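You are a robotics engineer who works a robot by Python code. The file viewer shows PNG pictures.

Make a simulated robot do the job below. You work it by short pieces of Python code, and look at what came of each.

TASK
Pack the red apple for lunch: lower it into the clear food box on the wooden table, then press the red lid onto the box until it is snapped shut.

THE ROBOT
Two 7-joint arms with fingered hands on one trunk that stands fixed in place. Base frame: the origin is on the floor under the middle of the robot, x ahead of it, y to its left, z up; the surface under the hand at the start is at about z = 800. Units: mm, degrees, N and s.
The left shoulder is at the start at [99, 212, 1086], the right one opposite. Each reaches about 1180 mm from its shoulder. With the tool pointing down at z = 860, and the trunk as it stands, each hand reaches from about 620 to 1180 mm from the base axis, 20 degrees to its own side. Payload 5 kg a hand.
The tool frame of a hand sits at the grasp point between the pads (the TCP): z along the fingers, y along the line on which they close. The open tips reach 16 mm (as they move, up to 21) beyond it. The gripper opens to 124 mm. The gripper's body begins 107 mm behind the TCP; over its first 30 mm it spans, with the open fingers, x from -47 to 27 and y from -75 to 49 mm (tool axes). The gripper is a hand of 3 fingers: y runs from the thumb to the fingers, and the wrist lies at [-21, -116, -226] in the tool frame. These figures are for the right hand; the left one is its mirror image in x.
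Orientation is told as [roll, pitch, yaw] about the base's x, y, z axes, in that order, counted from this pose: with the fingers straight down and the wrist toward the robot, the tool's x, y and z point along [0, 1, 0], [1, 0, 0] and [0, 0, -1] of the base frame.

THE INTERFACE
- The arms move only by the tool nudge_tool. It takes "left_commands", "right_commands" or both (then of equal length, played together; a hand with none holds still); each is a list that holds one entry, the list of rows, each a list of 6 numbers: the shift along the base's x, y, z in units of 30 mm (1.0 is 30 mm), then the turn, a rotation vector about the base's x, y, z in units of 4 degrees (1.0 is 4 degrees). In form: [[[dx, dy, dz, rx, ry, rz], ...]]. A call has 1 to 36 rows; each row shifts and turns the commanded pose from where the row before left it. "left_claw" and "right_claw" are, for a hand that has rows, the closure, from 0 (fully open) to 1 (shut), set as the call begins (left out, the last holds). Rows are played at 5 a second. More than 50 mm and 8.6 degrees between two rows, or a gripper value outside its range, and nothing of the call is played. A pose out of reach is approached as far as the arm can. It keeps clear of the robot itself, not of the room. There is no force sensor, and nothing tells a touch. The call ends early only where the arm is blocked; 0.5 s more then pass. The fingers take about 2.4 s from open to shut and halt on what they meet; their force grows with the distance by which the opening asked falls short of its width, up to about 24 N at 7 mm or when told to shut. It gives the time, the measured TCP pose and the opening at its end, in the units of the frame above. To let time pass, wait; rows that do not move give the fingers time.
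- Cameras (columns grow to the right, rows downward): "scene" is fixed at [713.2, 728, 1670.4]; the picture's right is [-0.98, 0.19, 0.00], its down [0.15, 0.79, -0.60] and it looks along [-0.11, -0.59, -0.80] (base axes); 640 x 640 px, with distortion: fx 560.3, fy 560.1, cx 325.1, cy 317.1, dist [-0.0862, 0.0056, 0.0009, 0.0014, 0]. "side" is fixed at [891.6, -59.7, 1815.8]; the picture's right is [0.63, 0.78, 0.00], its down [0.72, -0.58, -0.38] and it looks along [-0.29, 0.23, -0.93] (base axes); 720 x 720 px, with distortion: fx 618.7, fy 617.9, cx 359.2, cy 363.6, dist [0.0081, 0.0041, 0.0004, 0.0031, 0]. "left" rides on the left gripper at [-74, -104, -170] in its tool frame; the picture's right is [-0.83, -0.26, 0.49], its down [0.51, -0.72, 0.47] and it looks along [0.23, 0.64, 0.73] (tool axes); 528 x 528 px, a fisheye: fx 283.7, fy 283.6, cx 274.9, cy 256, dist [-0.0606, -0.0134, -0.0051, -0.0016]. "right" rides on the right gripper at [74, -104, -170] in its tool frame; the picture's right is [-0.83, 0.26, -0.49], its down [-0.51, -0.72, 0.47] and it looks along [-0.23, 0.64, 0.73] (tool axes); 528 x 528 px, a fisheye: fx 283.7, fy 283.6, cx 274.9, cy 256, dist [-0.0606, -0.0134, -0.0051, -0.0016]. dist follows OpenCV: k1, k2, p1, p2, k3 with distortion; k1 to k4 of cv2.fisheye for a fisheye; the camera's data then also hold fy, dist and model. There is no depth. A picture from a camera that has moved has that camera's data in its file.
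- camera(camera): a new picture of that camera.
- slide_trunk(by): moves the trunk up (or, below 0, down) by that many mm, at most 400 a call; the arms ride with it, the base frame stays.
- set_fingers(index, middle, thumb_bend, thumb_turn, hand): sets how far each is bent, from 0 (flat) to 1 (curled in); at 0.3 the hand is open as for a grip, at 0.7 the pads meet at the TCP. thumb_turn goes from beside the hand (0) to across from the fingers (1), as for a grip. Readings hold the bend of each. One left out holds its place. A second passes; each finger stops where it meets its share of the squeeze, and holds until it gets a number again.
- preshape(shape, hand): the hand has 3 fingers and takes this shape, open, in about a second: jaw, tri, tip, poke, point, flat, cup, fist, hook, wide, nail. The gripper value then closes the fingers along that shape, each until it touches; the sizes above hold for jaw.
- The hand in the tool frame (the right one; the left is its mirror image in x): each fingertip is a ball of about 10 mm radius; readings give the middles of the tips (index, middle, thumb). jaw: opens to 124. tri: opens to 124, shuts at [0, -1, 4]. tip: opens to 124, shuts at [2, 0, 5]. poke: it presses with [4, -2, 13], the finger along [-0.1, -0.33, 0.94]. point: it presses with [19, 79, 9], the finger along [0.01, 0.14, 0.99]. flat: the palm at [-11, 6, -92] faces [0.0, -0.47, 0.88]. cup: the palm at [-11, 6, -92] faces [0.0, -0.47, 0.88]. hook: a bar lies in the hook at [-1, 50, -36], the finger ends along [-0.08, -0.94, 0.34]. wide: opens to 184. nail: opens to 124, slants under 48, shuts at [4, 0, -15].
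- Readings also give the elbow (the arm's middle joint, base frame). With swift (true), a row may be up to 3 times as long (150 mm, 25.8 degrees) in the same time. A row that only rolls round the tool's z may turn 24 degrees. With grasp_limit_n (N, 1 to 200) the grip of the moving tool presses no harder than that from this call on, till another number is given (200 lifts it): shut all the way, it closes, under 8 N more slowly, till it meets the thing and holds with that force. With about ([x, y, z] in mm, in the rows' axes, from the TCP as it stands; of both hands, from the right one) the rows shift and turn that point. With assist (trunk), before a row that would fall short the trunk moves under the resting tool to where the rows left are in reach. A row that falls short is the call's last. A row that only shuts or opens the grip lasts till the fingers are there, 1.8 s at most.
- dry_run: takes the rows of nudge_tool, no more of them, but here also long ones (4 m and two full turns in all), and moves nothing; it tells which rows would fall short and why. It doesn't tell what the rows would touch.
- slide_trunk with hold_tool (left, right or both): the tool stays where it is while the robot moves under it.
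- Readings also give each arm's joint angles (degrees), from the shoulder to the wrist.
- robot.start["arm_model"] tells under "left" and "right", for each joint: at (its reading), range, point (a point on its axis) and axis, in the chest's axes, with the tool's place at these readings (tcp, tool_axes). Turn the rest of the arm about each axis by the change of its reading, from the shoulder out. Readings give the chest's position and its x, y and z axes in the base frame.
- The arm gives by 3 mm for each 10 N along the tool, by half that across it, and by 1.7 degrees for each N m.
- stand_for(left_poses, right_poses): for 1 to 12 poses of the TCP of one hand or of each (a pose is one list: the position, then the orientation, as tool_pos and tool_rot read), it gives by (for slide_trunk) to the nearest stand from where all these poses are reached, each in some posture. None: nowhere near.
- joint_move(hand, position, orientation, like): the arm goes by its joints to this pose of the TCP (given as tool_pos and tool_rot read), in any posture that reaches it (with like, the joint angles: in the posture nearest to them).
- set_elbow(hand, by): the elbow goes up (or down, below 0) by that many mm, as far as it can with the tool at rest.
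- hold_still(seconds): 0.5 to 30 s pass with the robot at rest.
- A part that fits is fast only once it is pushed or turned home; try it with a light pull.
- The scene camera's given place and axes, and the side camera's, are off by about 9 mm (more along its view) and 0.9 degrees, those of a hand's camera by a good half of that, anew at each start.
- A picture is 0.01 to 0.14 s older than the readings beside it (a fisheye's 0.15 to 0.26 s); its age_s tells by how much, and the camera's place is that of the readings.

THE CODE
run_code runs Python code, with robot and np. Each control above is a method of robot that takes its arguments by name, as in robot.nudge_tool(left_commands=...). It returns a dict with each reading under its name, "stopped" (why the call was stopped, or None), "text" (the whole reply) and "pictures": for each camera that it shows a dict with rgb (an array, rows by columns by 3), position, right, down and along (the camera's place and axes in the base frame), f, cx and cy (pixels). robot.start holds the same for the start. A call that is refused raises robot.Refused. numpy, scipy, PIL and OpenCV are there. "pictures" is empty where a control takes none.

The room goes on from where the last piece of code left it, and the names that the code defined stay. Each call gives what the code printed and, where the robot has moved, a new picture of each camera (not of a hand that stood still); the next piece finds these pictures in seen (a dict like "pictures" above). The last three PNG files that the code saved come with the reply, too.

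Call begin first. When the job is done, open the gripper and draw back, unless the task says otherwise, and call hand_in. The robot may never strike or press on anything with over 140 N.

Request:
begin()

```text
The code runs in /workdir/runs/start0.
time: 0.0
left_tool_pos: [611.1, 475.0, 1149.8]
left_tool_rot: [0.0, 0.0, 0.0]
left_opening: 123.9
left_shape: jaw
left_bend: [0.3, 0.3, 0.3, 0.97]
left_fingertips: [[-9.3, 71.4, 4.4], [16.3, 71.7, 5.0], [0.8, -71.8, 1.8]]
left_joint angles: [97.2, 69.8, -12.2, 113.0, 77.4, -108.8, 27.3]
left_elbow: [265.3, 659.5, 1034.2]
right_tool_pos: [730.3, -63.1, 1193.0]
right_tool_rot: [0.0, 0.0, 0.1]
right_opening: 123.4
right_shape: jaw
right_bend: [0.3, 0.3, 0.3, 0.97]
right_fingertips: [[8.6, 71.0, 4.4], [-15.9, 71.8, 5.8], [-0.1, -71.8, 1.7]]
right_joint angles: [135.2, 31.9, -58.8, 103.8, -110.4, 109.5, -118.2]
right_elbow: [511.4, -436.9, 1170.6]
trunk travel left (down, up): [-275.0, 288.0]
chest position: [82.9, 0.7, 1099.1]
chest axes: [[0.8074, 0.0003, -0.59], [-0.0004, 1.0, 0.0], [0.59, 0.0002, 0.8074]]
at 0 s; pictures: scene, right, left, side
```

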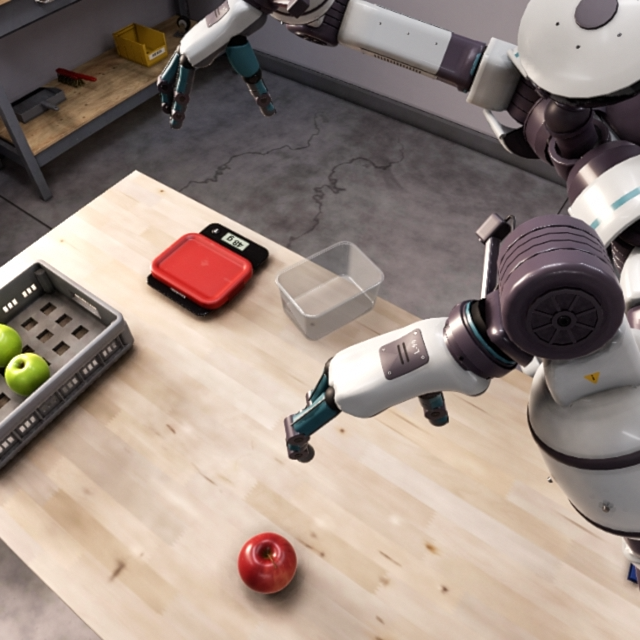

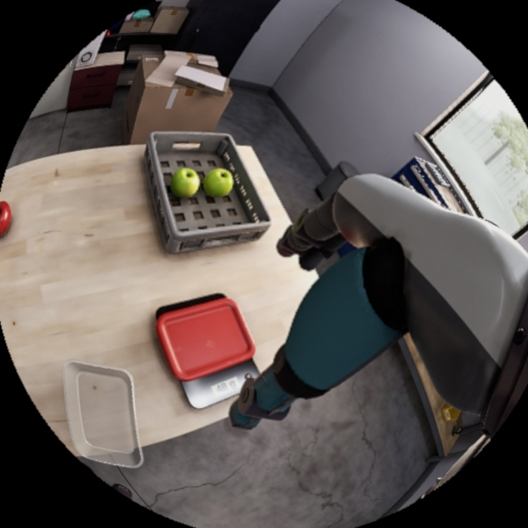

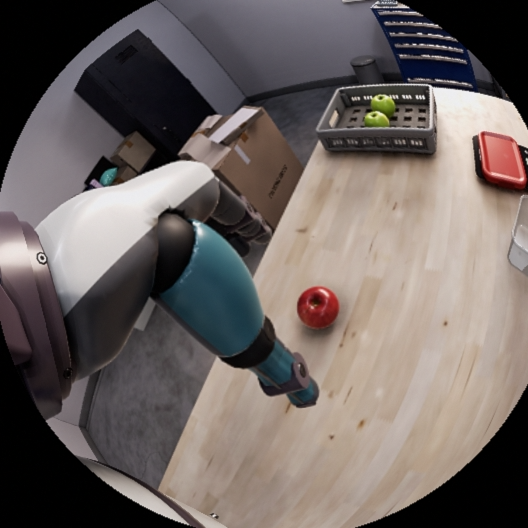

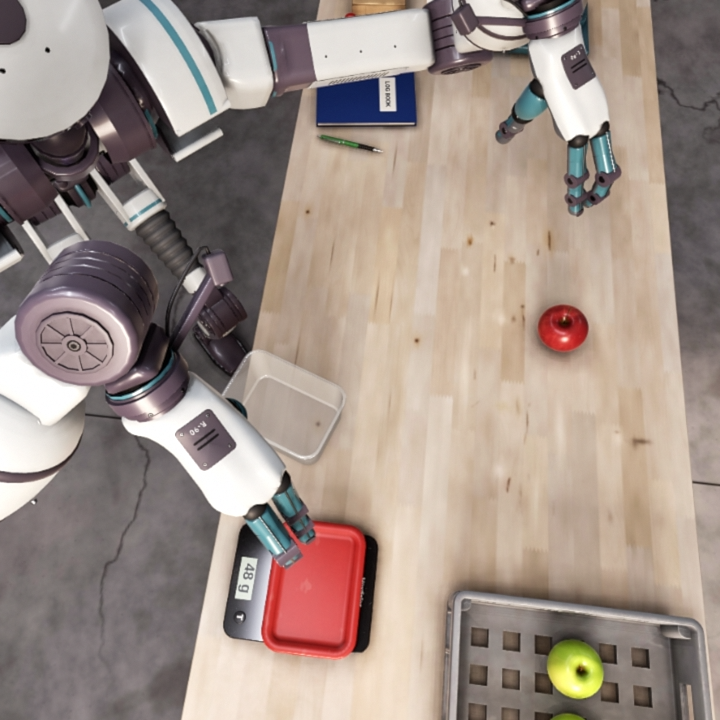

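```python
import cv2, numpy as np
from PIL import Image
print(robot.start.keys())
for k,v in robot.start['pictures'].items():
    print(k,{a:(b if a!='rgb' else b.shape) for a,b in v.items()})
print(robot.start['arm_model'])
import os; print(os.listdir('.'))
print([m for m in dir(robot) if not m.startswith('_')])
```

```text
dict_keys(['stopped', 'text', 'time', 'left_tool_pos', 'left_tool_rot', 'left_opening', 'left_shape', 'left_bend', 'left_fingertips', 'left_joint angles', 'left_elbow', 'right_tool_pos', 'right_tool_rot', 'right_opening', 'right_shape', 'right_bend', 'right_fingertips', 'right_joint angles', 'right_elbow', 'trunk travel left (down, up)', 'chest position', 'chest axes', 'pictures', 'arm_model'])
scene {'position': array([ 713.2,  728. , 1670.4]), 'right': array([-0.9827,  0.1854,  0.    ]), 'down': array([ 0.1485,  0.7871, -0.5987]), 'along': array([-0.111 , -0.5883, -0.801 ]), 'f': 560.3, 'cx': 325.1, 'cy': 317.1, 'fy': 560.1, 'dist': array([-0.0862,  0.0056,  0.0009,  0.0014,  0.    ]), 'model': 'radial', 'age_s': 0.039, 'rgb': (640, 640, 3)}
right {'position': array([ 625.5,   13.7, 1362.1]), 'right': array([ 0.2608, -0.8308,  0.4916]), 'down': array([-0.7213, -0.5062, -0.4728]), 'along': array([ 0.6417, -0.2312, -0.7313]), 'f': 283.7, 'cx': 274.9, 'cy': 256.0, 'fy': 283.6, 'dist': array([-0.0606, -0.0134, -0.0051, -0.0016]), 'model': 'fisheye', 'age_s': 0.246, 'rgb': (528, 528, 3)}
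left {'position': array([ 509.9,  401.7, 1320.3]), 'right': array([-0.2614, -0.8307, -0.4915]), 'down': array([-0.7224,  0.506 , -0.4711]), 'along': array([ 0.6401,  0.2319, -0.7325]), 'f': 283.7, 'cx': 274.9, 'cy': 256.0, 'fy': 283.6, 'dist': array([-0.0606, -0.0134, -0.0051, -0.0016]), 'model': 'fisheye', 'age_s': 0.189, 'rgb': (528, 528, 3)}
side {'position': array([ 891.6,  -59.7, 1815.8]), 'right': array([0.6266, 0.7793, 0.    ]), 'down': array([ 0.7224, -0.5809, -0.375 ]), 'along': array([-0.2922,  0.235 , -0.927 ]), 'f': 618.7, 'cx': 359.2, 'cy': 363.6, 'fy': 617.9, 'dist': array([0.0081, 0.0041, 0.0004, 0.0031, 0.    ]), 'model': 'radial', 'age_s': 0.035, 'rgb': (720, 720, 3)}
{'left': {'at': [97.19, 69.77, -12.21, 113.0, 77.41, -108.83, 27.3], 'range': [[-66.0, 170.0], [-23.0, 147.0], [-147.0, 147.0], [2.0, 144.0], [-164.0, 164.0], [-115.0, 115.0], [-172.0, 172.0]], 'point': [[20.0, 127.9, 0.0], [20.0, 211.7, 0.0], [69.2, 346.4, 6.2], [186.8, 658.0, 56.4], [190.0, 626.7, 198.8], [170.4, 496.4, 468.6], [223.0, 496.4, 452.7]], 'axis': [[0.0, -1.0, 0.0], [-0.1251, 0.0, 0.9921], [-0.343, -0.9383, -0.0433], [0.9363, -0.3379, -0.0952], [0.0653, 0.4339, -0.8986], [-0.1325, -0.8888, -0.4388], [-0.9571, -0.0003, 0.2896]], 'slides': [False, False, False, False, False, False, False], 'tcp': [396.9, 475.1, 354.9], 'tool_axes': [[-0.0004, 1.0, -0.0002], [0.8073, 0.0004, 0.5901], [0.5901, 0.0, -0.8073]]}, 'right': {'at': [135.19, 31.92, -58.75, 103.8, -110.38, 109.48, -118.22], 'range': [[-66.0, 170.0], [-23.0, 147.0], [-147.0, 147.0], [2.0, 144.0], [-164.0, 164.0], [-115.0, 115.0], [-172.0, 172.0]], 'point': [[20.0, -128.0, 0.0], [20.0, -211.7, 0.0], [105.8, -287.6, 86.4], [304.4, -438.6, 312.7], [297.9, -333.5, 413.5], [240.6, -84.0, 570.5], [293.3, -84.0, 554.6]], 'axis':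 [[0.0, -1.0, 0.0], [0.7094, 0.0, -0.7048], [0.5982, -0.5288, 0.6021], [-0.7998, -0.4403, 0.4079], [-0.1906, 0.8308, 0.5229], [-0.2549, 0.4725, -0.8437], [0.9573, 0.0003, -0.2891]], 'slides': [False, False, False, False, False, False, False], 'tcp': [467.2, -62.6, 456.9], 'tool_axes': [[-0.0004, 1.0, -0.0002], [0.807, 0.0004, 0.5905], [0.5905, 0.0, -0.807]]}}
['now.json', '.link', '.new', '.mark', '.shown', 'printed.txt', 'pics']
['Refused', 'start']
at 0 s; pictures: none, as the robot has not moved
```

```python
from scipy.spatial.transform import Rotation as Rot
def Rcam(c): 
    return np.array([c['right'],c['down'],c['along']])
def Kof(c): return np.array([[c['f'],0,c['cx']],[0,c['fy'],c['cy']],[0,0,1.]])
def ray(c,uv):
    p=np.array(uv,float).reshape(-1,1,2)
    if c['model']=='fisheye': n=cv2.fisheye.undistortPoints(p,Kof(c),np.array(c['dist'],float))
    else: n=cv2.undistortPoints(p,Kof(c),np.array(c['dist'],float))
    n=n.reshape(-1,2); d=np.c_[n,np.ones(len(n))]@Rcam(c)
    d/=np.linalg.norm(d,axis=1)[:,None]
    return d if np.ndim(uv)>1 else d[0]
def proj(c,P):
    P=np.array(P,float); q=((P.reshape(-1,3)-c['position'])@Rcam(c).T).reshape(-1,1,3)
    if c['model']=='fisheye': uv,_=cv2.fisheye.projectPoints(q,np.zeros(3),np.zeros(3),Kof(c),np.array(c['dist'],float))
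    else: uv,_=cv2.projectPoints(q,np.zeros(3),np.zeros(3),Kof(c),np.array(c['dist'],float))
    uv=uv.reshape(-1,2); return uv if P.ndim>1 else uv[0]
def onz(c,uv,z):
    d=ray(c,uv); o=np.array(c['position'])
    t=(z-o[2])/d[...,2]; return o+d*np.asarray(t)[...,None]
def tri(obs):
    A=np.zeros((3,3));b=np.zeros(3);L=[]
    for c,uv in obs:
        d=ray(c,uv);M=np.eye(3)-np.outer(d,d);A+=M;b+=M@c['position'];L.append((M,c['position']))
    p=np.linalg.solve(A,b)
    return p,[float(np.linalg.norm(M@(p-o))) for M,o in L]
def crop(c,x0,y0,x1,y1,s,name,grid=20,pts=None):
    im=cv2.resize(np.ascontiguousarray(c['rgb'][y0:y1,x0:x1]),None,fx=s,fy=s,interpolation=cv2.INTER_CUBIC)
    if grid:
        for x in range((x0//grid+1)*grid,x1,grid):
            X=int((x-x0+.5)*s);cv2.line(im,(X,0),(X,8),(255,255,0),1);cv2.putText(im,str(x),(X-12,20),0,.4,(0,0,255),1)
        for y in range((y0//grid+1)*grid,y1,grid):
            Y=int((y-y0+.5)*s);cv2.line(im,(0,Y),(8,Y),(255,255,0),1);cv2.putText(im,str(y),(10,Y+4),0,.4,(0,0,255),1)
    if pts is not None:
        for u,v in pts: cv2.circle(im,(int((u-x0+.5)*s),int((v-y0+.5)*s)),1,(0,255,0),-1)
    if name: Image.fromarray(im).save(name)
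    return im
np.set_printoptions(precision=1,suppress=True)
S0=robot.start['pictures']
crop(S0['scene'],130,200,400,360,4,'a.png')
crop(S0['side'],200,330,400,680,3,'b.png')
crop(S0['right'],40,270,290,490,4,'c.png')
print(tri([(S0['scene'],(267.5,563)),(S0['side'],(563,328)),(S0['left'],(318,307))]))
print(tri([(S0['scene'],(202,269)),(S0['side'],(314,590)),(S0['right'],(206,338))]))
```

```text
(array([759.1, 516. , 825.6]), [9.16956711636612, 8.074658744910657, 10.124932034938615])
(array([822.9, -88.3, 794.2]), [0.7571244467266603, 5.2708426754202815, 5.080496261643211])
at 0 s; pictures: a.png, b.png, c.png
```

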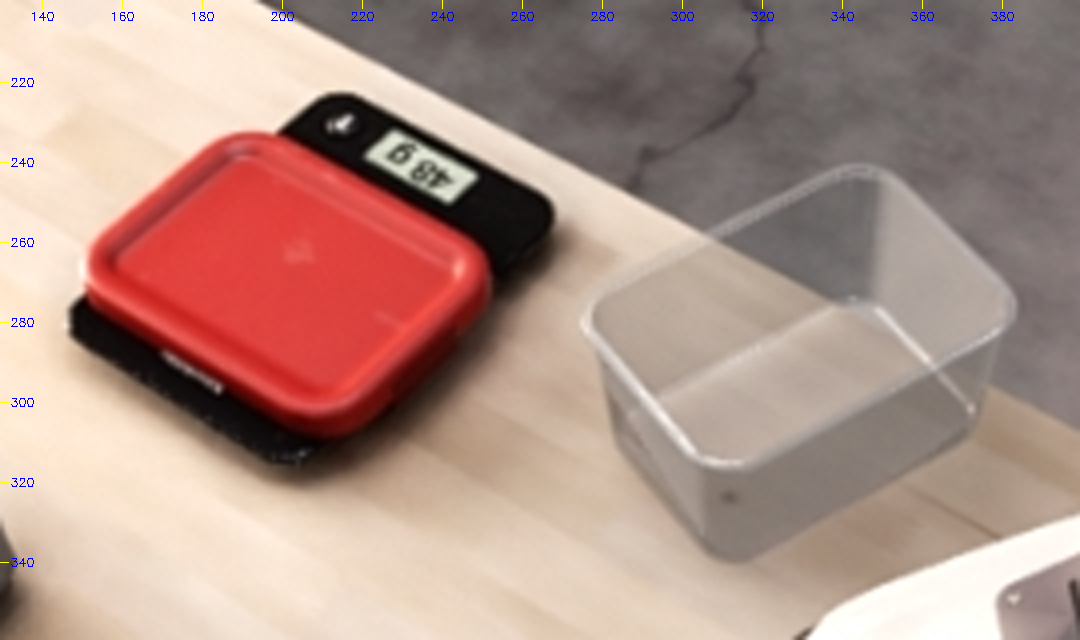

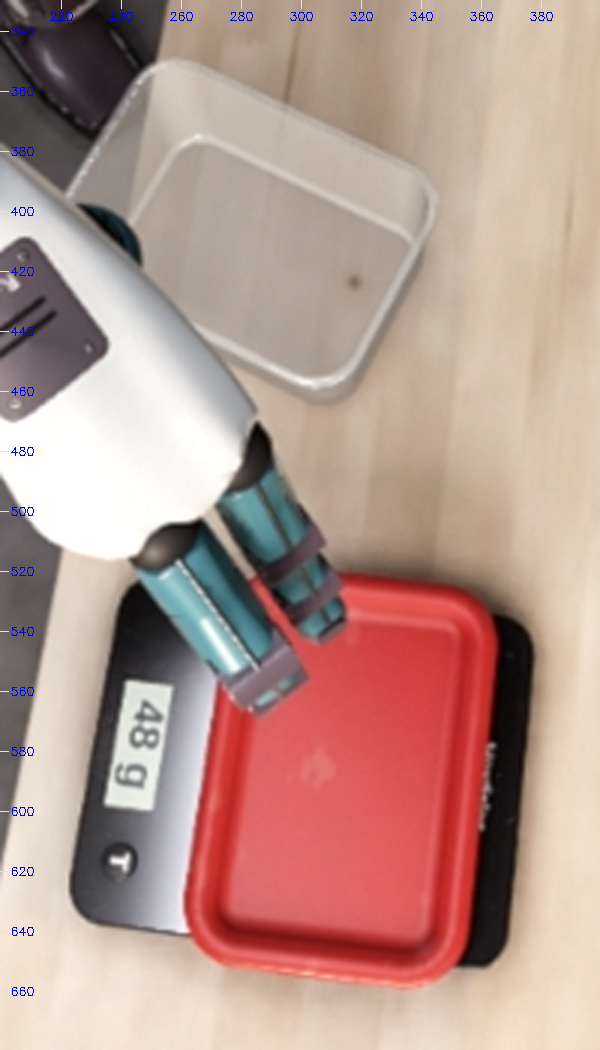

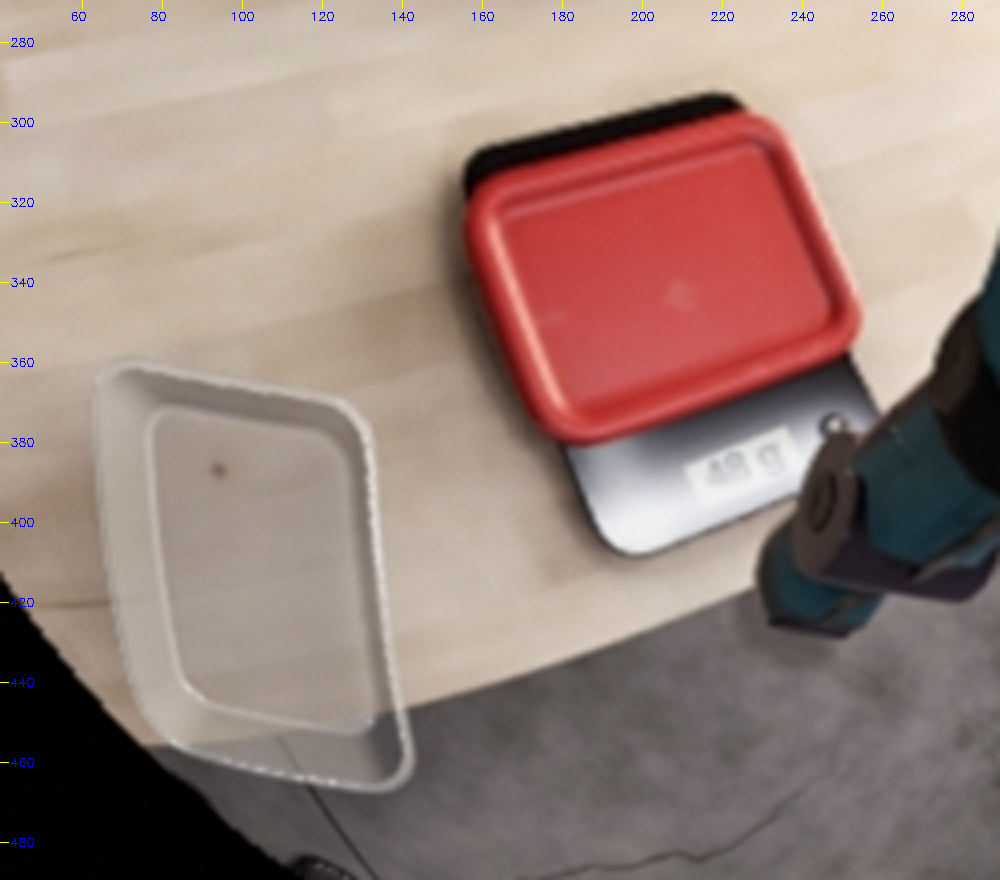

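```python
sc,sd,rc,lc=S0['scene'],S0['side'],S0['right'],S0['left']
print('knot in box',tri([(sc,(311.5,323.3)),(sd,(317.5,423.6)),(rc,(94,386.7))]))
print('T button',tri([(sc,(214.7,230)),(sd,(239.3,616.5)),(rc,(247.5,375.5))]))
print('lid mark',tri([(sc,(204,262)),(sd,(305.5,585.5)),(rc,(209,343))]))
print('knot',tri([(sc,(342,431)),(sd,(417,341)),(lc,(445,323))]))
for z in (780,800):
  print(z)
  print('lid side',onz(sd,[(271,520),(367,527),(353,659),(259,651)],z))
  print('table edge',onz(sd,[(180,720),(215,530),(255,345),(290,150)],z), onz(sd,[(715,680),(680,330),(655,30)],z))
for nm,a,b,c in [('c1',(276,279),(305,461),(130,374)),('c2',(309,315),(343,395),(67,363)),('c3',(381,277),(257,351),(81,454))]:
    print(nm,tri([(sc,a),(sd,b),(rc,c)]))
print(tri([(sc,(346,241.5)),(rc,(139,464))]))
```

```text
knot in box (array([610.4,  80.8, 777. ]), [8.1399212653338, 5.970897075325327, 6.165779515718015])
T button (array([ 785.4, -201.8,  793.9]), [3.603725052574774, 6.7496509177944874, 3.284335286542239])
lid mark (array([812.6, -94.9, 807.5]), [3.0719207031355267, 5.8459935738075375, 3.550753360959694])
knot (array([607. , 311.8, 787.5]), [11.328310819594343, 8.111492601315097, 11.939072886697874])
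780
lid side [[ 690.   -83.3  780. ]
 [ 797.1   32.3  780. ]
 [ 934.3 -106.9  780. ]
 [ 836.5 -211.4  780. ]]
table edge [[ 838.5 -354.4  780. ]
 [ 645.8 -163.9  780. ]
 [ 416.9   77.3  780. ]
 [  96.3  392.8  780. ]] [[1289.9  295.4  780. ]
 [ 881.6  703.   780. ]
 [ 345.1 1245.5  780. ]]
800
lid side [[ 693.9  -82.9  800. ]
 [ 798.9   30.6  800. ]
 [ 933.5 -105.9  800. ]
 [ 837.6 -208.5  800. ]]
table edge [[ 839.5 -348.8  800. ]
 [ 650.5 -161.9  800. ]
 [ 426.1   74.6  800. ]
 [ 111.6  384.1  800. ]] [[1282.2  288.6  800. ]
 [ 881.8  688.3  800. ]
 [ 355.6 1220.3  800. ]]
c1 (array([669.7,  20.1, 854.3]), [6.16757717763949, 8.554515133443457, 6.045778940545307])
c2 (array([621.8, 130.2, 871. ]), [7.953954818983577, 5.3221388206164795, 7.845787438812165])
c3 (array([468.7,  60.9, 867.3]), [11.267381831808539, 1.2722331262321338, 10.775312117983368])
(array([517.6, -43.5, 864.5]), [7.558417967933586, 7.5584179679335906])
at 0 s; pictures: none, as the robot has not moved
```

```python
R0=np.array([[0,1,0],[1,0,0],[0,0,-1.]]).T
def Rof(rpy): return Rot.from_euler('xyz',rpy,degrees=True).as_matrix()@R0
def rpyof(R): return Rot.from_matrix(R@R0.T).as_euler('xyz',degrees=True)
state=dict(robot.start)
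def upd(r):
    for k,v in r.items():
        if k!='pictures': state[k]=v
    return r
def pose(h): return np.array(state[h+'_tool_pos'],float),Rof(state[h+'_tool_rot'])
def mkrows(p0,Ra,p1,Rb,step=30,rstep=6,n=None):
    dp=np.array(p1,float)-p0; rv=Rot.from_matrix(Rb@Ra.T).as_rotvec(degrees=True)
    if n is None: n=max(1,int(np.ceil(max(np.linalg.norm(dp)/step,np.linalg.norm(rv)/rstep))))
    return [list(map(float,np.r_[dp/n/30,rv/n/4]))]*n
def show(h):
    print(h,'t',state['time'],'pos',state[h+'_tool_pos'],'rot',state[h+'_tool_rot'],'open',state[h+'_opening'],'J',state[h+'_joint angles'],'elbow',state[h+'_elbow'],'stopped',state['stopped'])
def nudge(h,rows,claw=None,**kw):
    a={h+'_commands':[rows]}
    if claw is not None: a[h+'_claw']=claw
    a.update(kw)
    return upd(robot.nudge_tool(**a))
def goto(h,p,rpy=None,step=30,rstep=6,claw=None,quiet=False,**kw):
    p0,Ra=pose(h); Rb=Ra if rpy is None else (Rof(rpy) if np.ndim(rpy)==1 else rpy)
    rows=mkrows(p0,Ra,p,Rb,step,rstep)
    while rows:
        r=nudge(h,rows[:36],claw,**kw); rows=rows[36:]
        if r['stopped']: break
    if not quiet: show(h)
    return r
def dry(h,wps,step=40,rstep=8):
    p0,Ra=pose(h); rows=[]
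    for p,rpy in wps:
        Rb=Rof(rpy) if np.ndim(rpy)==1 else rpy; rows+=mkrows(p0,Ra,p,Rb,step,rstep); p0,Ra=np.array(p,float),Rb
    if len(rows)>36:
        p0,Ra=pose(h); rows=[]
        for p,rpy in wps:
            Rb=Rof(rpy) if np.ndim(rpy)==1 else rpy; rows+=mkrows(p0,Ra,p,Rb,n=36//len(wps)); p0,Ra=np.array(p,float),Rb
    r=robot.dry_run(**{h+'_commands':[rows]}); print(len(rows),r['text']); return r
shots=[]
def snap(cam):
    r=robot.camera(camera=cam); c=r['pictures'][cam]; c=dict(c); c['name']=cam
    if cam in('left','right'): c['tp'],c['tR']=pose(cam)
    shots.append(c); return c
for cam in ('scene','side','left','right'): snap(cam)
dry('right',[((730,-63,1050),(0,0,0)),((780,-130,1030),(0,0,45)),((815,-90,830),(0,0,48))])
dry('right',[((680,0,1050),(0,0,20)),((570,42,1000),(0,0,23)),((570,42,870),(0,0,23))])
dry('right',[((680,0,1050),(0,0,20)),((570,42,1000),(0,0,113)),((570,42,870),(0,0,113))])
dry('right',[((815,-90,1000),(0,0,-42)),((570,42,1000),(0,0,-67)),((570,42,870),(0,0,-67))])
dry('left',[((759,516,950),(0,0,0)),((759,516,820),(0,0,0)),((759,516,980),(0,0,0)),((570,42,980),(0,0,23)),((570,42,820),(0,0,23))])
```

```text
16 every row is in reach
right fingertips at the last pose, as now bent (base frame): [[855.0, -31.0, 825.0], [874.0, -47.0, 824.0], [766.0, -143.0, 826.0]]
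13 every row is in reach
right fingertips at the last pose, as now bent (base frame): [[631.0, 78.0, 864.0], [642.0, 56.0, 863.0], [503.0, 14.0, 866.0]]
21 right hand would fall short: row 12, 13, 14, 15, 16, 17, 19 (row 12: joint 7 at its end (1 is at the shoulder); short by 3.0 mm and 2.0 degrees; another posture of the arm reaches the last pose; with assist the robot looks for a place from which the rows are in reach)
right fingertips at the last pose, as now bent (base frame): [[533.0, 104.0, 864.0], [555.0, 115.0, 863.0], [597.0, -24.0, 866.0]]
17 every row is in reach
right fingertips at the last pose, as now bent (base frame): [[605.0, -19.0, 864.0], [583.0, -30.0, 863.0], [541.0, 109.0, 866.0]]
32 every row is in reach
left fingertips at the last pose, as now bent (base frame): [[641.0, 61.0, 817.0], [631.0, 84.0, 816.0], [506.0, 14.0, 819.0]]
at 0 s; pictures: scene, side
```

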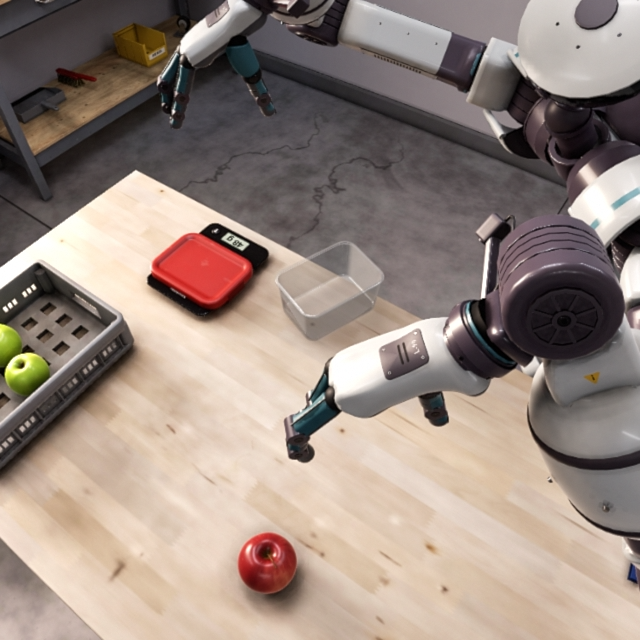

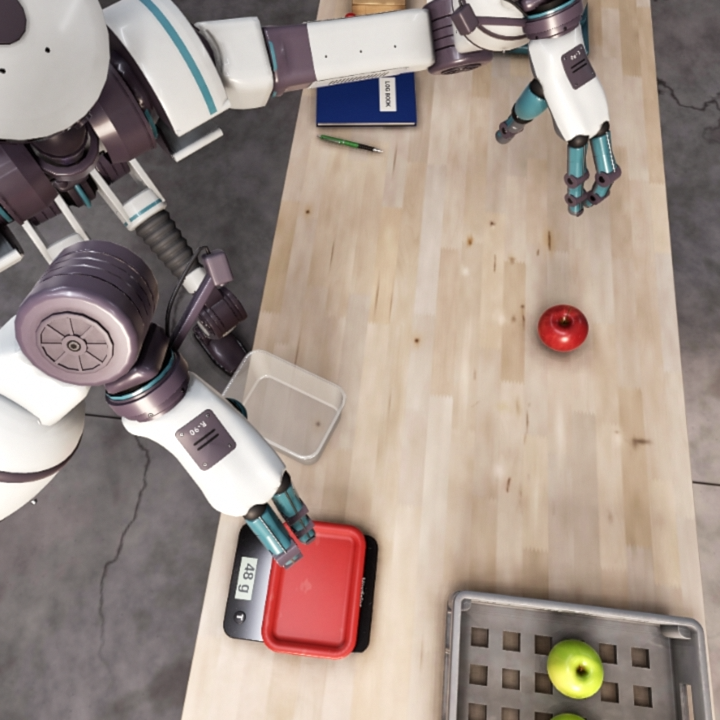

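```python
views=[((730,-63,1030),(0,0,0)),((850,-60,980),(0,0,45)),((800,-180,980),(0,0,20)),((700,20,1020),(0,0,-30)),((600,0,1020),(0,0,-65))]
ims=[]
for p,r in views:
    goto('right',p,r,step=40,rstep=8)
    upd(robot.hold_still(seconds=0.5))
    c=snap('right'); ims.append(c['rgb']); snap('side'); snap('scene')
    for s in shots[-2:]: s['rp'],s['rR']=pose('right'); s['rtips']=state['right_fingertips']
Image.fromarray(np.vstack([np.hstack(ims[:3]),np.hstack(ims[3:]+[ims[0]*0])])).save('a.png')
```

```text
right t 1.5 pos [728.6, -62.9, 1027.9] rot [0.0, -0.1, 0.2] open 123.7 J [128.3, 39.1, -71.2, 115.1, -115.9, 96.8, -110.1] elbow [490.9, -486.2, 1114.0] stopped None
right t 3.8 pos [850.1, -58.1, 981.7] rot [0.1, -0.2, 44.8] open 123.8 J [120.8, 36.4, -67.9, 91.0, -99.3, 72.1, -171.7] elbow [503.9, -467.2, 1067.9] stopped None
right t 5.5 pos [798.7, -179.4, 978.3] rot [0.0, -0.3, 19.8] open 123.8 J [120.8, 51.1, -68.6, 106.4, -109.3, 76.6, -145.7] elbow [427.4, -561.0, 1072.1] stopped None
right t 8.1 pos [698.2, 18.6, 1019.2] rot [0.2, 0.1, -30.0] open 123.8 J [141.7, 24.9, -86.9, 111.0, -108.0, 108.9, -70.0] elbow [530.7, -381.6, 1205.0] stopped None
right t 10.3 pos [602.5, -1.2, 1021.5] rot [0.2, -0.2, -64.9] open 123.8 J [158.5, 19.5, -102.3, 115.1, -78.8, 110.8, -27.1] elbow [495.1, -336.7, 1326.0] stopped None
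at 11 s; pictures: scene, right, side, a.png
```

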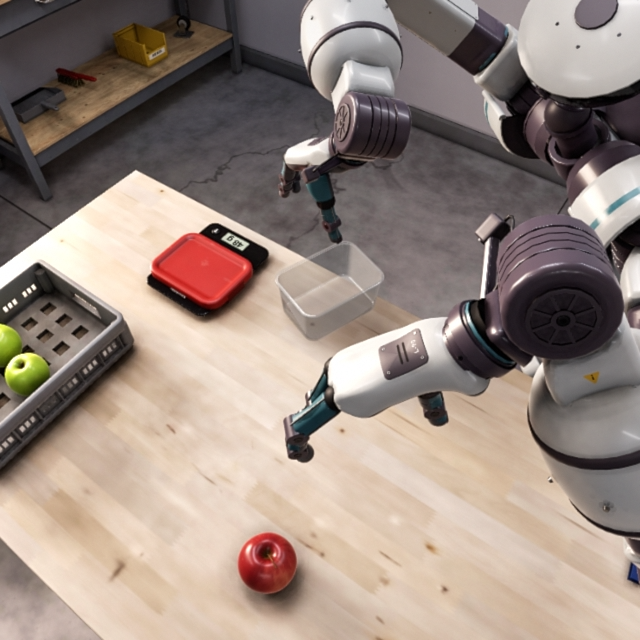

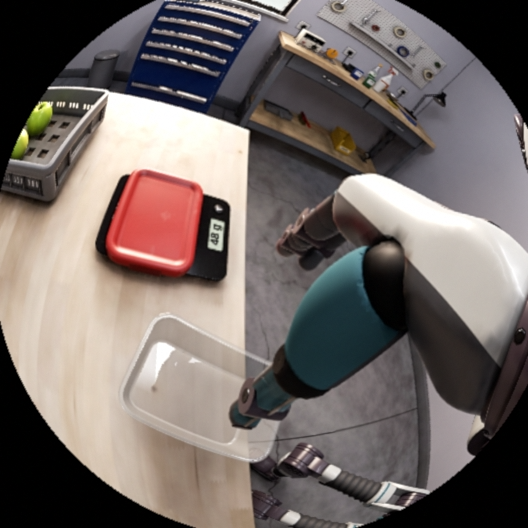

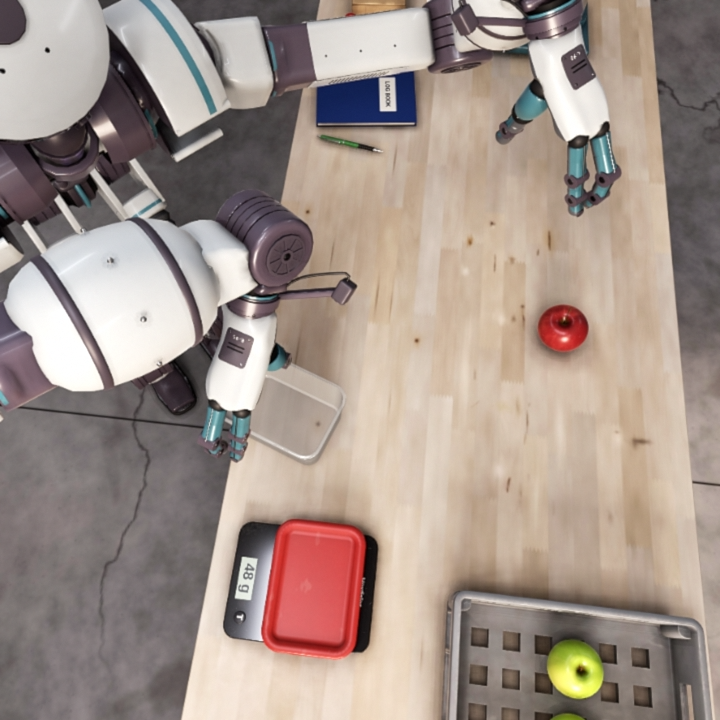

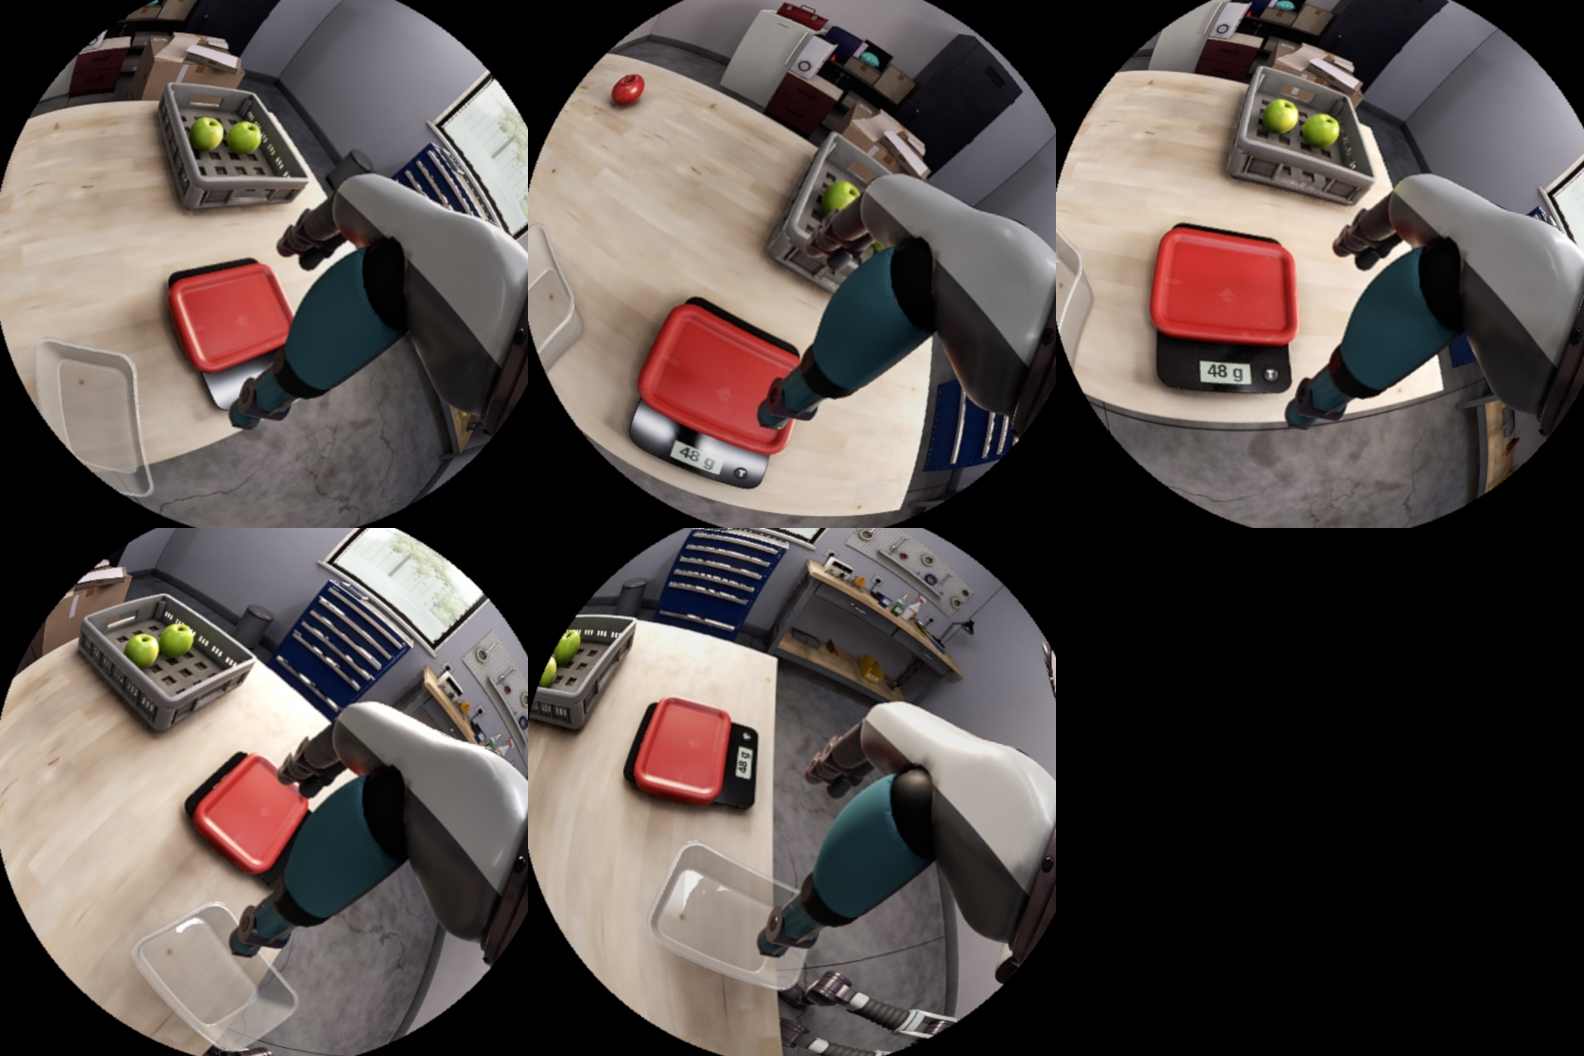

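```python
ims=[]
def viewrun(h,views):
    for p,r in views:
        goto(h,p,r,step=40,rstep=8)
        upd(robot.hold_still(seconds=0.5))
        c=snap(h); ims.append(c['rgb']); snap('side'); snap('scene')
        for s in shots[-2:]: s['hand']=h; s['rp'],s['rR']=pose(h); s['rtips']=state[h+'_fingertips']
viewrun('right',[((560,-60,1000),(0,0,0)),((600,-40,1000),(0,0,25))])
goto('right',(760,-330,1080),(0,0,0),step=40,rstep=8)
viewrun('left',[((720,540,1000),(0,0,0)),((780,500,980),(0,0,40)),((680,400,1020),(0,0,-30)),((600,140,1020),(0,0,0))])
Image.fromarray(np.vstack([np.hstack(ims[:3]),np.hstack(ims[3:])])).save('a.png')
```

```text
right t 13.1 pos [560.3, -60.4, 1000.0] rot [-0.3, -0.1, -0.1] open 123.8 J [151.3, 44.9, -93.0, 138.7, -104.3, 89.1, -85.9] elbow [432.7, -525.4, 1239.1] stopped None
right t 15.0 pos [600.2, -41.0, 1001.6] rot [0.2, 0.2, 24.8] open 123.8 J [146.5, 48.3, -91.3, 132.1, -103.0, 72.9, -116.4] elbow [425.2, -544.0, 1202.5] stopped None
right t 17.8 pos [759.7, -329.6, 1078.7] rot [0.0, 0.2, 0.2] open 123.8 J [149.7, 64.1, -91.7, 107.2, -99.7, 78.6, -136.0] elbow [322.4, -622.9, 1179.4] stopped None
left t 19.2 pos [720.2, 542.9, 1002.5] rot [-0.2, 0.2, 0.0] open 123.7 J [81.4, 70.8, -15.9, 102.3, 70.1, -87.5, 17.0] elbow [240.3, 657.8, 993.6] stopped None
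left t 22.0 pos [778.9, 498.3, 980.5] rot [0.3, -0.2, 40.2] open 123.7 J [92.8, 56.8, -28.5, 102.5, 40.0, -107.7, 55.0] elbow [346.3, 603.7, 961.9] stopped None
left t 25.3 pos [682.1, 399.2, 1019.5] rot [-0.5, 0.0, -30.0] open 123.8 J [85.2, 64.2, -15.9, 110.8, 83.2, -92.1, 3.1] elbow [283.8, 636.8, 970.7] stopped None
left t 27.8 pos [598.5, 142.2, 1021.2] rot [0.2, 0.0, 0.0] open 123.8 J [120.1, 51.1, -57.9, 135.2, 69.1, -105.3, 73.6] elbow [420.9, 565.1, 1072.3] stopped None
at 28 s; pictures: scene, right, left, side, a.png
```

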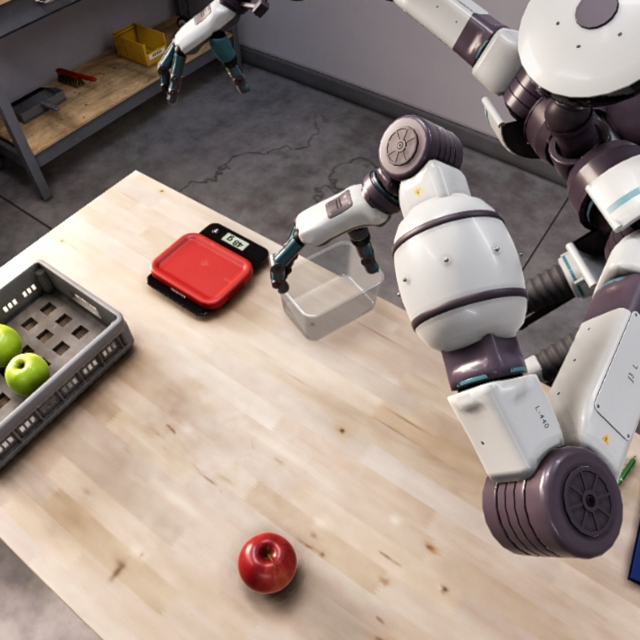

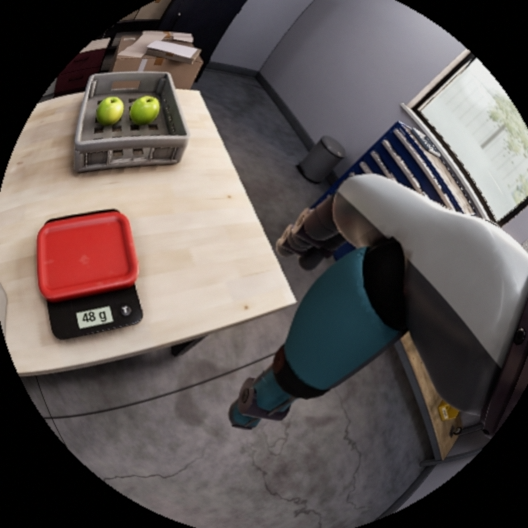

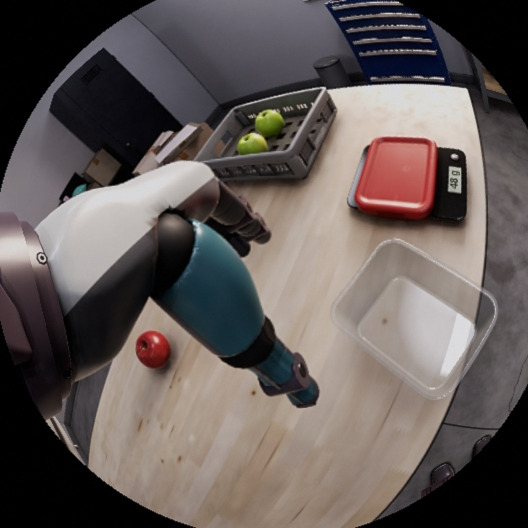

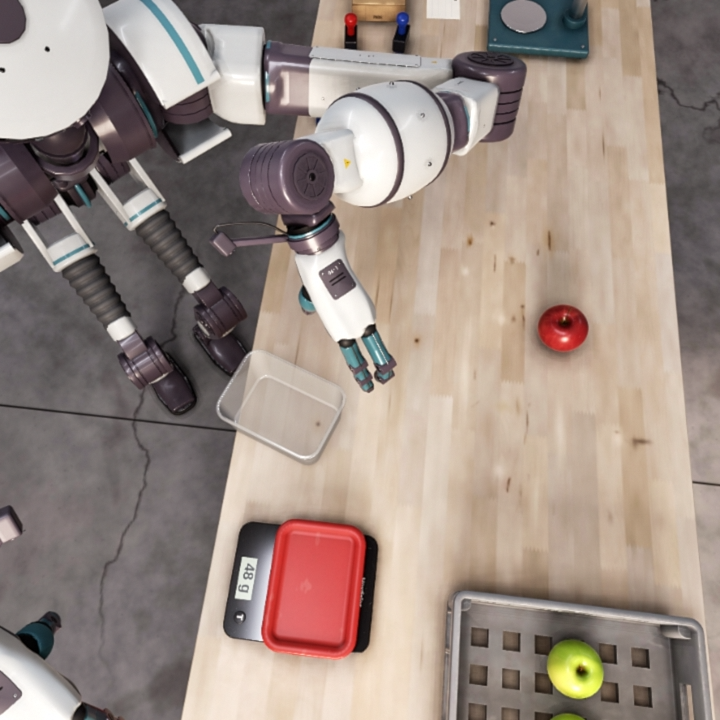

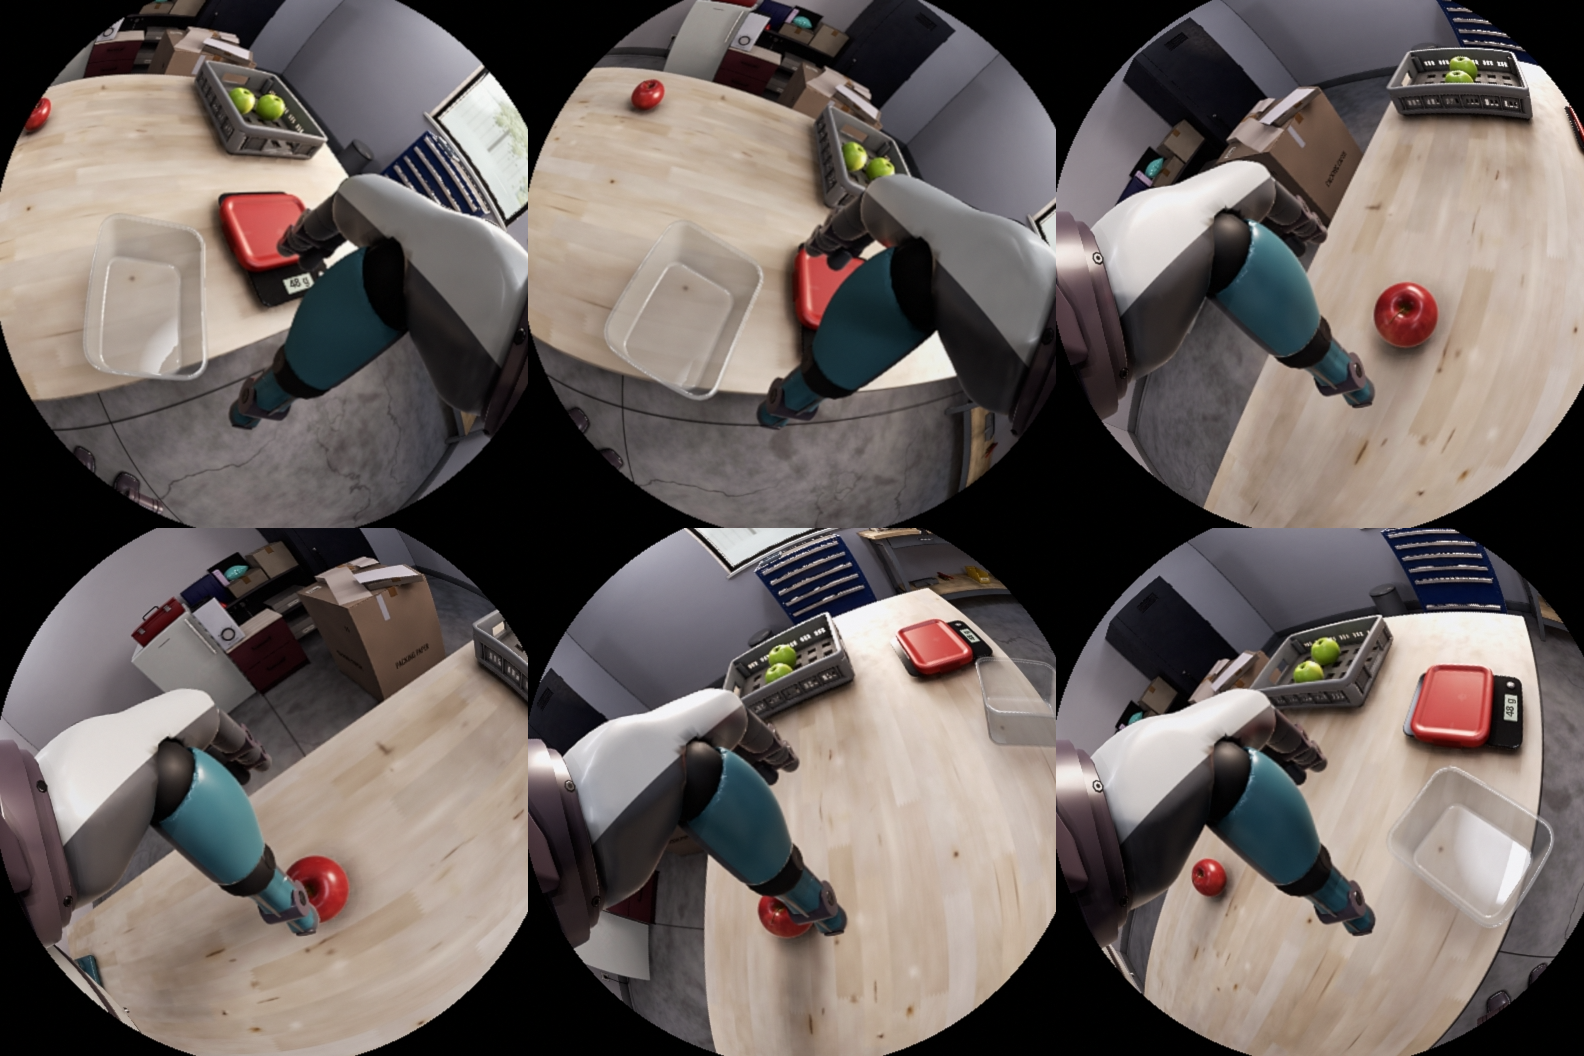

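```python
from scipy.optimize import least_squares
from scipy.sparse import lil_matrix
snap('right')
X0,X1,Y0,Y1=250,1350,-450,950; RES=1.5
gx,gy=np.meshgrid(np.arange(X0,X1,RES),np.arange(Y0,Y1,RES))
def rect(c,z,gx=gx,gy=gy):
    P=np.c_[gx.ravel(),gy.ravel(),np.full(gx.size,z)]
    q=(P-c['position'])@Rcam(c).T
    r=np.hypot(q[:,0],q[:,1])
    if c['model']=='fisheye':
        th=np.arctan2(r,q[:,2]);k=c['dist'];td=th*(1+k[0]*th**2+k[1]*th**4+k[2]*th**6+k[3]*th**8)
        u=c['f']*td*q[:,0]/r+c['cx'];v=c['fy']*td*q[:,1]/r+c['cy'];ok=th<1.05
    else:
        x=q[:,0]/q[:,2];y=q[:,1]/q[:,2];r2=x*x+y*y;k=c['dist'];s=1+k[0]*r2+k[1]*r2*r2
        u=c['f']*(x*s+2*k[2]*x*y+k[3]*(r2+2*x*x))+c['cx'];v=c['fy']*(y*s+k[2]*(r2+2*y*y)+2*k[3]*x*y)+c['cy'];ok=(q[:,2]>0)&(r2<1)
    u[~ok]=-10
    return cv2.remap(np.ascontiguousarray(c['rgb']),u.reshape(gx.shape).astype('f'),v.reshape(gx.shape).astype('f'),cv2.INTER_CUBIC)
def woodmask(im):
    f=cv2.GaussianBlur(im,(0,0),3).astype(float);r,g,b=f[...,0],f[...,1],f[...,2]
    return ((r>130)&(r-b>10)&(r-g<45)&(g>=b)&(r>g+2))
def hp(im):
    g=np.log(cv2.cvtColor(im,cv2.COLOR_RGB2GRAY).astype('f')+20)
    return cv2.GaussianBlur(g,(0,0),1.3)-cv2.GaussianBlur(g,(0,0),7)
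print([(i,s['name']) for i,s in enumerate(shots)])
iside=[i for i,s in enumerate(shots) if s['name']=='side']; iscene=[i for i,s in enumerate(shots) if s['name']=='scene']
medside=dict(shots[iside[0]]); medside['rgb']=np.median([shots[i]['rgb'] for i in iside],axis=0).astype('uint8')
medscene=dict(shots[iscene[0]]); medscene['rgb']=np.median([shots[i]['rgb'] for i in iscene[-4:]],axis=0).astype('uint8')
cams=[medside,medscene]+[s for s in shots if s['name'] in('left','right')]
RI=[rect(c,780) for c in cams]
Image.fromarray(np.hstack([RI[0],RI[1],RI[9]])).save('a.png')
print(len(cams))
```

```text
[(0, 'scene'), (1, 'side'), (2, 'left'), (3, 'right'), (4, 'right'), (5, 'side'), (6, 'scene'), (7, 'right'), (8, 'side'), (9, 'scene'), (10, 'right'), (11, 'side'), (12, 'scene'), (13, 'right'), (14, 'side'), (15, 'scene'), (16, 'right'), (17, 'side'), (18, 'scene'), (19, 'right'), (20, 'side'), (21, 'scene'), (22, 'right'), (23, 'side'), (24, 'scene'), (25, 'left'), (26, 'side'), (27, 'scene'), (28, 'left'), (29, 'side'), (30, 'scene'), (31, 'left'), (32, 'side'), (33, 'scene'), (34, 'left'), (35, 'side'), (36, 'scene'), (37, 'right')]
16
at 28 s; pictures: none, as the robot has not moved
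```

```python
def matchall(cams,z,SR=18,W=20,thr=0.6):
    RI=[rect(c,z) for c in cams]; H=[hp(i) for i in RI]
    M=[cv2.erode(woodmask(i).astype('uint8'),np.ones((2*W+13,2*W+13),'uint8')) for i in RI]
    pts=cv2.goodFeaturesToTrack(H[0],400,0.01,16,mask=M[0],blockSize=15).reshape(-1,2).astype(int)
    tracks=[]
    for x,y in pts:
        if min(x,y)<W+SR or x>gx.shape[1]-W-SR-1 or y>gx.shape[0]-W-SR-1: continue
        T=H[0][y-W:y+W+1,x-W:x+W+1]; P=np.array([gx[y,x],gy[y,x],z]); tr=[(0,proj(cams[0],P))]
        for i in range(1,len(cams)):
            if not M[i][y,x]: continue
            S=H[i][y-W-SR:y+W+SR+1,x-W-SR:x+W+SR+1]; r=cv2.matchTemplate(S,T,cv2.TM_CCOEFF_NORMED)
            _,m,_,(a,b)=cv2.minMaxLoc(r)
            if m<thr or a in(0,2*SR) or b in(0,2*SR): continue
            Hs=np.array([[r[b,a+1]+r[b,a-1]-2*m,(r[b+1,a+1]+r[b-1,a-1]-r[b+1,a-1]-r[b-1,a+1])/4],[0,r[b+1,a]+r[b-1,a]-2*m]]);Hs[1,0]=Hs[0,1]
            ev=np.linalg.eigvalsh(-Hs)
            if ev[0]<0.006: continue
            d=-np.linalg.solve(Hs,[(r[b,a+1]-r[b,a-1])/2,(r[b+1,a]-r[b-1,a])/2])
            if abs(d).max()>1: continue
            Q=P+np.r_[(np.array([a,b])+d-SR)*RES,0]; tr.append((i,proj(cams[i],Q)))
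        if len(tr)>=2: tracks.append(tr)
    return tracks
tracks=matchall(cams,780)
print(len(tracks),np.bincount([i for t in tracks for i,_ in t]))
names=['side','scene','left','right']
def corr(c,m,e=None):
    d=dict(c); R=Rcam(c); U,_,Vt=np.linalg.svd(R); R=U@Vt
    pos=np.array(c['position'])+m[:3]@R
    R2=Rot.from_rotvec(m[3:6],degrees=True).as_matrix()@R
    if e is not None:
        E=Rot.from_rotvec(e[3:],degrees=True).as_matrix(); pos=c['tp']+E@(pos-c['tp'])+e[:3]; R2=R2@E.T
    d['position']=pos; d['right'],d['down'],d['along']=R2; return d
def BA(cams,tracks,x0=None):
    obs=[[] for _ in cams]
    for j,t in enumerate(tracks):
        for i,uv in t: obs[i].append((j,uv))
    J=[np.array([j for j,_ in o],int) for o in obs]; UV=[np.array([u for _,u in o]).reshape(-1,2) for o in obs]
    N=[ray(c,u)@np.linalg.inv(Rcam(c)) if len(u) else np.zeros((0,3)) for c,u in zip(cams,UV)]
    def getc(x): return [corr(c,x[6*names.index(c['name']):][:6],x[25+6*(i-2):][:6] if i>=2 else None) for i,c in enumerate(cams)]
    def f(x,full=False):
        cs=getc(x); z=x[24]; G=[];Wt=[]
        for c,n in zip(cs,N):
            d=n@Rcam(c); t=(z-c['position'][2])/d[:,2]; G.append((c['position']+d*t[:,None])[:,:2]); Wt.append(1/np.maximum(0.6,t/c['f']*0.4/np.abs(d[:,2])))
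        S=np.zeros((len(tracks),2));w=np.zeros(len(tracks))
        for j,g,ww in zip(J,G,Wt): np.add.at(S,j,g*ww[:,None]**2); np.add.at(w,j,ww**2)
        S/=w[:,None]
        rs=[((g-S[j])*ww[:,None]) for j,g,ww in zip(J,G,Wt)]
        if full: return rs
        r=np.concatenate([a.ravel() for a in rs]); r=np.sign(r)*np.sqrt(2*np.log1p(r*r/2))
        pr=np.r_[x[:12]/np.tile([6,6,9,.6,.6,.6],2),x[12:24]/np.tile([3.5,3.5,3.5,.35,.35,.35],2),x[25:]/np.tile([.8,.8,.8,.15,.15,.15],len(cams)-2)]
        return np.r_[r,pr]
    if x0 is None: x0=np.zeros(25+6*(len(cams)-2)); x0[24]=780
    s=least_squares(f,x0,max_nfev=40)
    print('z',s.x[24],'+-',np.sqrt(np.linalg.inv(s.jac.T@s.jac)[24,24])); print(np.round(s.x[:24].reshape(4,6),2).tolist()); print([round(float(np.median(np.abs(a))),2) if len(a) else None for a in f(s.x,True)])
    return s.x,getc(s.x)
xb,cc=BA(cams,tracks)
tracks=matchall(cc,xb[24],SR=5,thr=0.55); print(len(tracks),np.bincount([i for t in tracks for i,_ in t]))
xb,cc=BA(cams,tracks,xb)
print(np.round(xb[25:].reshape(-1,6),2).tolist())
```

```text
37 [37 19 13 19 10 10  0  8  0 16 22 12 16 10 10]
z 801.4886032232057 +- 2.535639597342024
[[1.57, -1.0, 1.63, -0.07, -0.07, 0.21], [2.17, -7.16, -2.11, -0.71, -0.01, 0.83], [-2.9, 6.99, -2.85, 0.47, -0.38, -0.15], [4.49, -2.52, 7.08, 0.2, -0.02, -0.34]]
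[0.23, 0.47, 0.14, 0.21, 0.24, 0.2, None, 0.32, None, 0.31, 0.37, 0.21, 0.23, 0.25, 0.1, None]
34 [34 19 20 17  9 13  9  7  1 16 20 20 15 13 11]
z 801.6524075828962 +- 2.4668260414782344
[[-0.47, 1.24, 3.06, -0.17, -0.19, 0.28], [2.8, -8.76, -1.65, -0.61, 0.02, 0.81], [-3.53, 7.31, -2.93, 0.46, -0.44, -0.13], [3.7, -3.0, 7.05, 0.22, -0.08, -0.32]]
[0.18, 0.26, 0.08, 0.19, 0.13, 0.08, 0.08, 0.41, 0.08, 0.17, 0.15, 0.12, 0.14, 0.11, 0.07, None]
[[0.35, -0.28, -0.51, -0.02, 0.01, -0.01], [-0.25, -0.69, 0.08, -0.12, 0.04, 0.06], [-0.34, -0.1, -0.08, 0.01, 0.03, 0.06], [-0.43, 0.18, -0.0, -0.01, 0.12, 0.06], [0.18, -0.14, -0.06, -0.02, -0.01, -0.04], [0.64, 0.11, -0.14, 0.0, -0.09, -0.03], [0.33, 0.14, -0.01, 0.02, -0.05, -0.02], [-0.69, -0.24, -0.05, 0.01, 0.02, -0.01], [1.18, 0.38, 0.17, -0.0, -0.06, -0.15], [-0.71, 0.39, 0.09, -0.01, 0.03, -0.08], [0.31, 0.29, 0.41, 0.02, -0.02, 0.01], [0.12, -0.26, 0.13, -0.03, 0.01, -0.01], [-0.62, 0.35, -0.1, 0.0, 0.08, 0.05], [0.0, 0.0, 0.0, 0.0, 0.0, 0.0]]
at 28 s; pictures: none, as the robot has not moved
```

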